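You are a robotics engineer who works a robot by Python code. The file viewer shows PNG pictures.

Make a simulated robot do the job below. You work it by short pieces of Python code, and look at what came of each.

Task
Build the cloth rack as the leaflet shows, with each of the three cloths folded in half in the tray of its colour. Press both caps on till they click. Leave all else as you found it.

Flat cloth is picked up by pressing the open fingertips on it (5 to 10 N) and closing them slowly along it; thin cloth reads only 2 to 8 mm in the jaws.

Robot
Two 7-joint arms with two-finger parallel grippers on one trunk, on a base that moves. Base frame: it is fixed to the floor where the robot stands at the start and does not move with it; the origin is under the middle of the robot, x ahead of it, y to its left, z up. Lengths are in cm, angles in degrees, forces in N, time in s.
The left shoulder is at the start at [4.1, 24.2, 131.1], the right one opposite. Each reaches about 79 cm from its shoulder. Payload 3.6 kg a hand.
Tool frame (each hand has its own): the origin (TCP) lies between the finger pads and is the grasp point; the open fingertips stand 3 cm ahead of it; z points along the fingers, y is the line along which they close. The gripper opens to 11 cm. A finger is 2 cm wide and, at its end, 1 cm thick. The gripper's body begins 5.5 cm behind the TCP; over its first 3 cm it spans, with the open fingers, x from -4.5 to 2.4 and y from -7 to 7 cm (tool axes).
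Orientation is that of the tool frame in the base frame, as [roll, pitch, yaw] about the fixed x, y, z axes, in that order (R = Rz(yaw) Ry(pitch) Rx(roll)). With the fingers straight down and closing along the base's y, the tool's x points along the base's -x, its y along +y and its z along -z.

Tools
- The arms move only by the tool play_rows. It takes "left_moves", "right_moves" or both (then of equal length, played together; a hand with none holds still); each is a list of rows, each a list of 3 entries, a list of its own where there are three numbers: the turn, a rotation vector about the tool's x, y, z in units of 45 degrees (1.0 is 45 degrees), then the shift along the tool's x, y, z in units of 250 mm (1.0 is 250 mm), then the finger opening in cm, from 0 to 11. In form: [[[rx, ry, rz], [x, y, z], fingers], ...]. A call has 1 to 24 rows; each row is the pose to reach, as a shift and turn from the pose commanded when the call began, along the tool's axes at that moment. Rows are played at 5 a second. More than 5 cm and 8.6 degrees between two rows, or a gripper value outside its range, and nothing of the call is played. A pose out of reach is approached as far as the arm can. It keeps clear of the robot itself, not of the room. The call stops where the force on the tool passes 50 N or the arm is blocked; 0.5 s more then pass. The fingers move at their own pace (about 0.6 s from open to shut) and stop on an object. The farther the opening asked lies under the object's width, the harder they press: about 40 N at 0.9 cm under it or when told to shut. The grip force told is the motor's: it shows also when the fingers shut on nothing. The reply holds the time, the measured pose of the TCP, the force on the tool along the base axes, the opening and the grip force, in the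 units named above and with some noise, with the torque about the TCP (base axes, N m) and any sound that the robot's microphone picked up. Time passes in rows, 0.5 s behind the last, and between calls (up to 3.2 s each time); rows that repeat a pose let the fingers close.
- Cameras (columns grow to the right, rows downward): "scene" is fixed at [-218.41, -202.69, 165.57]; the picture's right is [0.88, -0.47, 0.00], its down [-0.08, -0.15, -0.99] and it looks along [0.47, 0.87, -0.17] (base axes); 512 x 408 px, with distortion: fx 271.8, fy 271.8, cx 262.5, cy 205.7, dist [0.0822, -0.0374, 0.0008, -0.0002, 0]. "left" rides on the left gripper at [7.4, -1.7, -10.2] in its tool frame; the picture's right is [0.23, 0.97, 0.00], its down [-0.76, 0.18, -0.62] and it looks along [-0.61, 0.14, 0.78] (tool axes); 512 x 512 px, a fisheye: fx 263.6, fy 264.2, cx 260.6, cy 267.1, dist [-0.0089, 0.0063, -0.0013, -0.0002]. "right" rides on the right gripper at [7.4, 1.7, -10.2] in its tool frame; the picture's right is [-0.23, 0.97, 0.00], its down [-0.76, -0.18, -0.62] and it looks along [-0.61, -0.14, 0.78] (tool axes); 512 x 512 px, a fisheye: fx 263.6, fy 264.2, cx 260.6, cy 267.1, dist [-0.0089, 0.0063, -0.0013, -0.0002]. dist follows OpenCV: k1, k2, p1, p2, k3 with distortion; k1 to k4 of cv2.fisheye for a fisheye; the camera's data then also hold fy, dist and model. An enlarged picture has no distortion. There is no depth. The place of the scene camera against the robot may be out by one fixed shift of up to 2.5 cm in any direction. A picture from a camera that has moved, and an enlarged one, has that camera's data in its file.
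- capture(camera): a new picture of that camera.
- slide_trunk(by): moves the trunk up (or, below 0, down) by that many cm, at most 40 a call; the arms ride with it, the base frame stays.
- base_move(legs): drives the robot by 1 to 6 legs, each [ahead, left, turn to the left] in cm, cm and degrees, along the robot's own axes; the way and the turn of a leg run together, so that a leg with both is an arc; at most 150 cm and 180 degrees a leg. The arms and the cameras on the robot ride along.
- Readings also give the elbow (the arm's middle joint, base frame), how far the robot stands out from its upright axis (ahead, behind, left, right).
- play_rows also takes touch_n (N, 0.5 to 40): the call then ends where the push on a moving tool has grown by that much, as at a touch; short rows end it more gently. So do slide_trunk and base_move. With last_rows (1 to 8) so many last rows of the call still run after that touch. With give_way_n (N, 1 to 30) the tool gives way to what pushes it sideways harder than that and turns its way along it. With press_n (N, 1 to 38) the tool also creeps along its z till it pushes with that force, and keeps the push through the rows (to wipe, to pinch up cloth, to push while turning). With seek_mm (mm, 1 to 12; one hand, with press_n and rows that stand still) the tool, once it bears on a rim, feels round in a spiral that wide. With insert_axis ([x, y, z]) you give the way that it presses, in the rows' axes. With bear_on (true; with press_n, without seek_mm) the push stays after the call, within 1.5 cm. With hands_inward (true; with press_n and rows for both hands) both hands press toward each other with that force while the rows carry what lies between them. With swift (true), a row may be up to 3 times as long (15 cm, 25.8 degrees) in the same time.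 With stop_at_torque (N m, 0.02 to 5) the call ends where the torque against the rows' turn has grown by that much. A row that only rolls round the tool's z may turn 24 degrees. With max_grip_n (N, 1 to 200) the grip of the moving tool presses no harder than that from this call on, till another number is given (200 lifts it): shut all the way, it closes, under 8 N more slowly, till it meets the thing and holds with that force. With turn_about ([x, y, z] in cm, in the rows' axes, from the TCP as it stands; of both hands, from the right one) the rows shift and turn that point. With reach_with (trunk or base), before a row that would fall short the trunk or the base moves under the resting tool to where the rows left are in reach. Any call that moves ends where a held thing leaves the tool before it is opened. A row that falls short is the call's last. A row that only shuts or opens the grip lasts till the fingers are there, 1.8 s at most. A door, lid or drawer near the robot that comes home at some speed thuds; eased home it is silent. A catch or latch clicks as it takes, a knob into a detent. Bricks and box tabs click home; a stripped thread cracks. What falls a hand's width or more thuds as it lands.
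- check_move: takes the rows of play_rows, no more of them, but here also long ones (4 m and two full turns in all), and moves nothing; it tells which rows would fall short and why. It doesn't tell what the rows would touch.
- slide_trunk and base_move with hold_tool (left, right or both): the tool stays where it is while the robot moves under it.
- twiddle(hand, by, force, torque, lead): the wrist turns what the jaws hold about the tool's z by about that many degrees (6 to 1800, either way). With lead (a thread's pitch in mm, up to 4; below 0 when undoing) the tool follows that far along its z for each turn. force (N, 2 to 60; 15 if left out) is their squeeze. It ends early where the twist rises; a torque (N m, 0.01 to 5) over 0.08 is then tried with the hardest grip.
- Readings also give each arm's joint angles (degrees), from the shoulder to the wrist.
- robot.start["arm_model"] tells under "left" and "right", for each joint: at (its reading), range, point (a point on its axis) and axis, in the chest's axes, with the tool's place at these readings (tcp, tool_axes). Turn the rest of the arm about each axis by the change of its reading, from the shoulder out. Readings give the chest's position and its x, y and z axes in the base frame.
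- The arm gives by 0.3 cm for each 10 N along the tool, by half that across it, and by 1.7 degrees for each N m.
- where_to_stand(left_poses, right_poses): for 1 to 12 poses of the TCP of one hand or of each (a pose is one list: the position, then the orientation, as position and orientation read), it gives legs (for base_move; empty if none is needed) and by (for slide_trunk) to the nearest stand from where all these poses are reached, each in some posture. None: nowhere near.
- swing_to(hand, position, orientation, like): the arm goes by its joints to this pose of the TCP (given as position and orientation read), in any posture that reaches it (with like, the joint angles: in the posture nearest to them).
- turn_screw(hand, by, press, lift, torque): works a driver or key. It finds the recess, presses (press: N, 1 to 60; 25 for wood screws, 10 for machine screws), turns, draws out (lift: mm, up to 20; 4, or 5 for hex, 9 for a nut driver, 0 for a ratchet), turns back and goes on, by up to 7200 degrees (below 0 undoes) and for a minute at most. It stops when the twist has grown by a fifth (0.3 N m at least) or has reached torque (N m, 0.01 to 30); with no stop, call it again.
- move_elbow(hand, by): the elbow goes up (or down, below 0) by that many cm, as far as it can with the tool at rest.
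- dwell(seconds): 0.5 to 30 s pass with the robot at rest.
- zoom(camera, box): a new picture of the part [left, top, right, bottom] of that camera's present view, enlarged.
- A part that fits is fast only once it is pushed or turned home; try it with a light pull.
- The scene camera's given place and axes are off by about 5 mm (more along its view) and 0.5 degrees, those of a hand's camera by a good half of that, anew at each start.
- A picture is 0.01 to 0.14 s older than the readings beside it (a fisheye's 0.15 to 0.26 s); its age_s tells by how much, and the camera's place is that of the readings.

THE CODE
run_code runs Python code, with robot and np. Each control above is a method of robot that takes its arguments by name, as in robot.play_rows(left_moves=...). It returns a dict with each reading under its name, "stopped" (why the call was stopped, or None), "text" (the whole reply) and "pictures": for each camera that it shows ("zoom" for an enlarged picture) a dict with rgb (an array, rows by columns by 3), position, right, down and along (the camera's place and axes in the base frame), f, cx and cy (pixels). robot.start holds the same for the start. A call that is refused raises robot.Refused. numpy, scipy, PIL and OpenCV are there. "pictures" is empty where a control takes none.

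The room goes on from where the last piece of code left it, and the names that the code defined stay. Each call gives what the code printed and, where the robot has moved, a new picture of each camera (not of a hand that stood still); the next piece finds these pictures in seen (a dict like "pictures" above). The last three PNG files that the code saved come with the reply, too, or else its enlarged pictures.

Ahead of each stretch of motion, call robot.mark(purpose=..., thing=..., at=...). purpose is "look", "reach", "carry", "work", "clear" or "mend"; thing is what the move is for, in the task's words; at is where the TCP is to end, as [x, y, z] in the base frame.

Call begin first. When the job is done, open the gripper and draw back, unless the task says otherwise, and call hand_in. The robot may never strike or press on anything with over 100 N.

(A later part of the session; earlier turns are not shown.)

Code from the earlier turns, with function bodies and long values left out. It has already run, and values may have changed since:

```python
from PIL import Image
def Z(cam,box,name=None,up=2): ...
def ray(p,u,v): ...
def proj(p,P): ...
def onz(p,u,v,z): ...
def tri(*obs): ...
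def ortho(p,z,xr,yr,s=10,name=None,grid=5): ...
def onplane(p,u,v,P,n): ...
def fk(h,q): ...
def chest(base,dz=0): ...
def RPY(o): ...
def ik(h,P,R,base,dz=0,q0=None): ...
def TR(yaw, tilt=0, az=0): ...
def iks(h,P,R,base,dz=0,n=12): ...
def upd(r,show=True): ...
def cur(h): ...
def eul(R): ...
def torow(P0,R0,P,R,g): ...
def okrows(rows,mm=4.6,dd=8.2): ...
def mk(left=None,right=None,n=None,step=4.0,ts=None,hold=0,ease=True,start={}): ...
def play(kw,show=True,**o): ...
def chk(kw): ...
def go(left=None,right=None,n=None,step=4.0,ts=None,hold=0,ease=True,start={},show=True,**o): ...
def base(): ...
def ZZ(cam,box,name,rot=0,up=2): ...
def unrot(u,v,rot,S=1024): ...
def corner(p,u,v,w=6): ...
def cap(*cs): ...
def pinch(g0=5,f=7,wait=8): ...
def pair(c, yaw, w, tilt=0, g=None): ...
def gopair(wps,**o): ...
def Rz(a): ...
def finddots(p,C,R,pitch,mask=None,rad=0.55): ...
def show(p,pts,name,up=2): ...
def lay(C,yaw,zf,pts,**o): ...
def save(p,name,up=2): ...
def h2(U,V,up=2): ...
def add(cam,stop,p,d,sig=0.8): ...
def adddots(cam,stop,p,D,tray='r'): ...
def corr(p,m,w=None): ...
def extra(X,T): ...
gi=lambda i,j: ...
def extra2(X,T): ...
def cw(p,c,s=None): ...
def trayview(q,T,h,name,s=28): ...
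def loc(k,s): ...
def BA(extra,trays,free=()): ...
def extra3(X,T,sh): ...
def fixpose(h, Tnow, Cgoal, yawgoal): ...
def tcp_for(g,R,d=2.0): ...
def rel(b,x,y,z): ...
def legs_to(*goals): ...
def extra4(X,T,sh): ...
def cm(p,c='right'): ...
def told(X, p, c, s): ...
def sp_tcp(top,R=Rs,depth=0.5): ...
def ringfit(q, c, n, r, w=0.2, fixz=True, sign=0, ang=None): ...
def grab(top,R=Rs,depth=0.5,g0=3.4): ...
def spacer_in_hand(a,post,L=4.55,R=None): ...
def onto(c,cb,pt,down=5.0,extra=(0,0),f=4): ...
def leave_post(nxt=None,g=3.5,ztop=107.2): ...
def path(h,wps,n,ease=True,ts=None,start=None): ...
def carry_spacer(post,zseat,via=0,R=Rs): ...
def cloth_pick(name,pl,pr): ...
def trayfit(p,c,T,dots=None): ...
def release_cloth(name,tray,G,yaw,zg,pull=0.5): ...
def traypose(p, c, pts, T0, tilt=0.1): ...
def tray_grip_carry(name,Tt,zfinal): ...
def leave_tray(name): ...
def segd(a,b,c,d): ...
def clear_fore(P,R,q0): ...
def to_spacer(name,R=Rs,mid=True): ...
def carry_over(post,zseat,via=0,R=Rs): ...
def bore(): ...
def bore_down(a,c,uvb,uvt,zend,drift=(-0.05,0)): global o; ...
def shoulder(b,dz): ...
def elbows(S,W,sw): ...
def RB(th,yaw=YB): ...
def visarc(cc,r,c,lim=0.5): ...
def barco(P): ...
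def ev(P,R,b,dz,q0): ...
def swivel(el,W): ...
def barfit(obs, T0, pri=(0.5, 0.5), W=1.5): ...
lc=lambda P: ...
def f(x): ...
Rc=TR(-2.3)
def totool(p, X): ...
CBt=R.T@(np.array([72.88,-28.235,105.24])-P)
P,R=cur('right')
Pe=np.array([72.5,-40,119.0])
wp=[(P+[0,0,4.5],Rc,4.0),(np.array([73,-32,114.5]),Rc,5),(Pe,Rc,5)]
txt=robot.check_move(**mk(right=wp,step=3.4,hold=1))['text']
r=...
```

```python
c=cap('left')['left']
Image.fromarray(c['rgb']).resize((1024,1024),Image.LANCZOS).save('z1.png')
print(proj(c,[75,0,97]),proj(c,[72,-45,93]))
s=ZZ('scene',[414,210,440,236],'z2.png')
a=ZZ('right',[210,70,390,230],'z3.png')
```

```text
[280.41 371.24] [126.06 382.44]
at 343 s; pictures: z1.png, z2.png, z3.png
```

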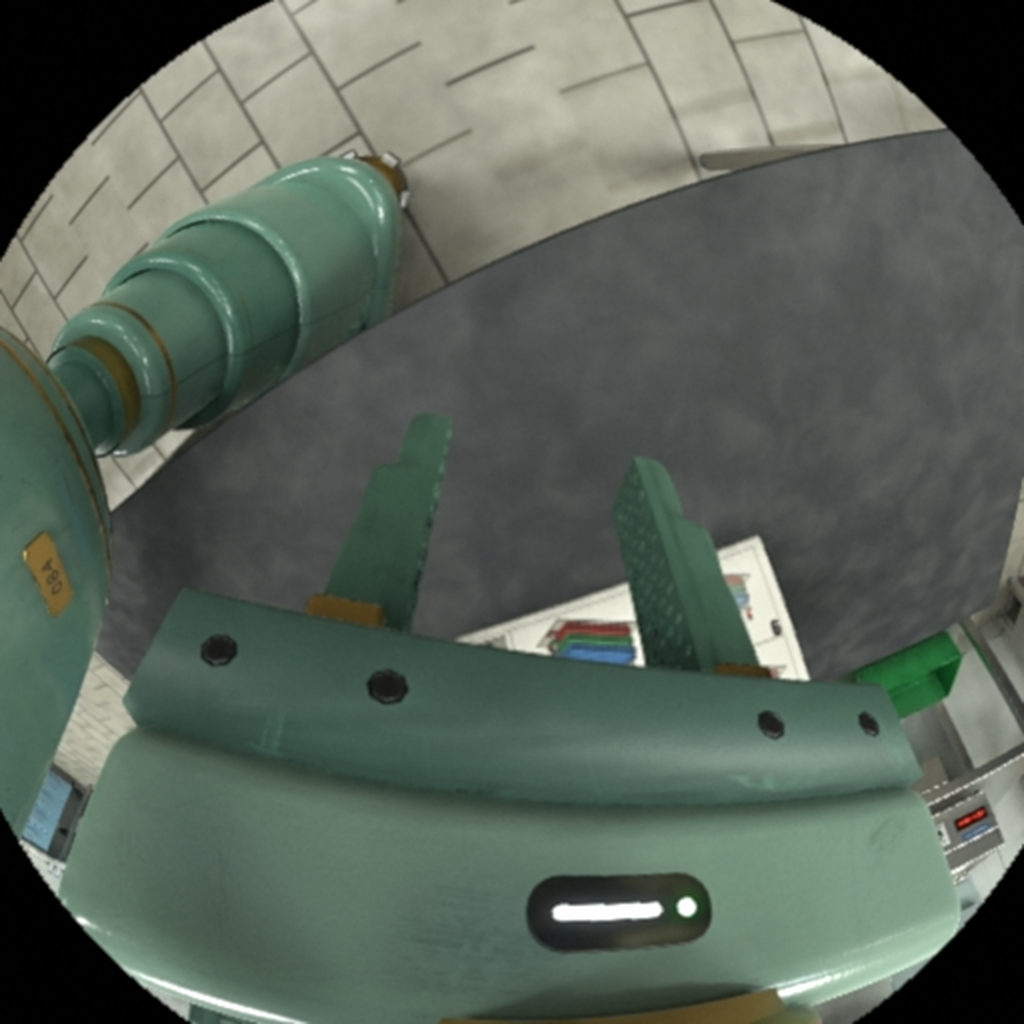

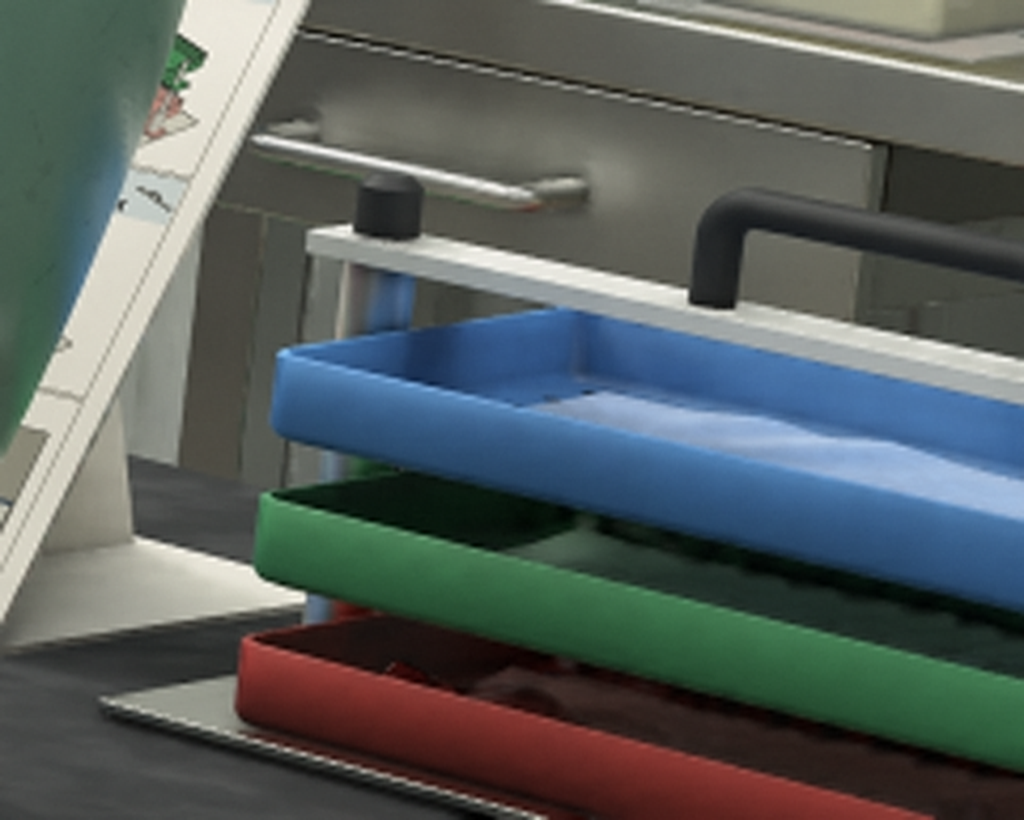

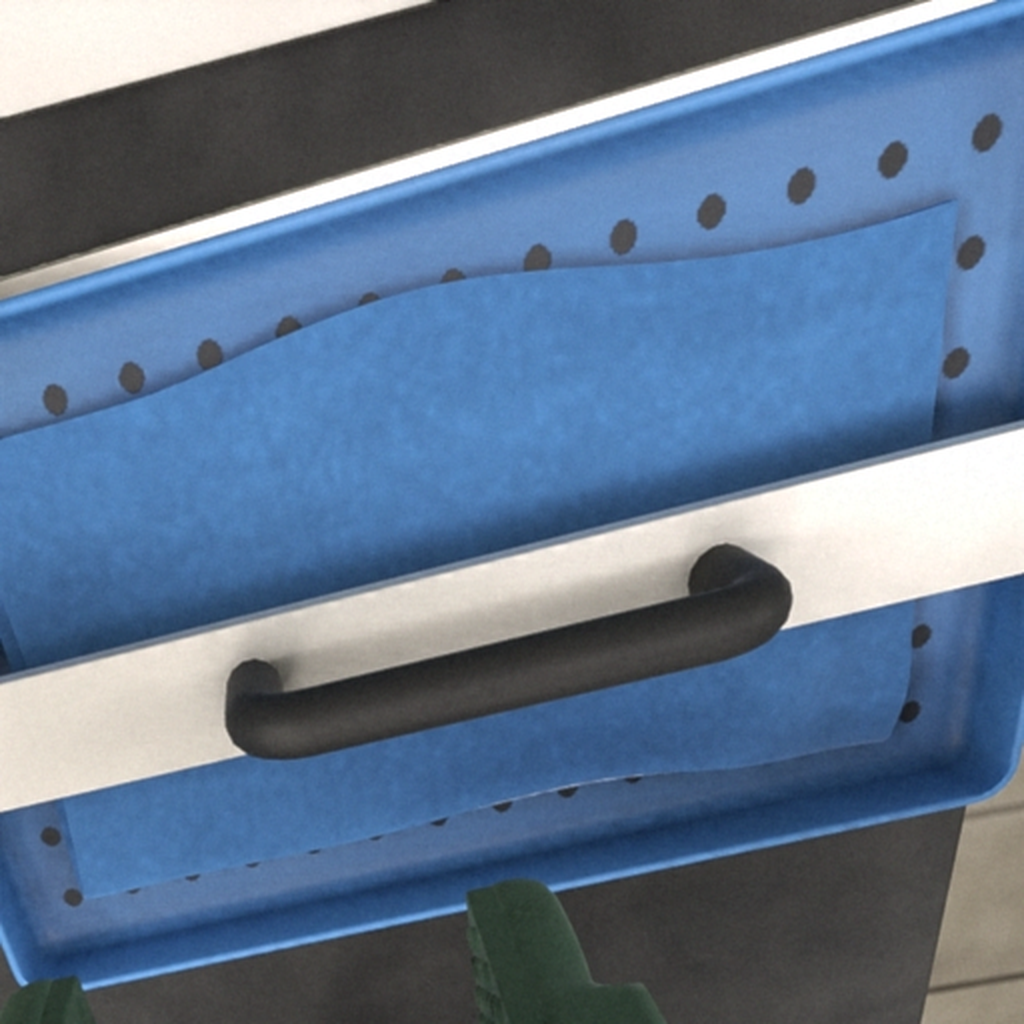

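Request:
hand_in()

```text
Handed in.
```

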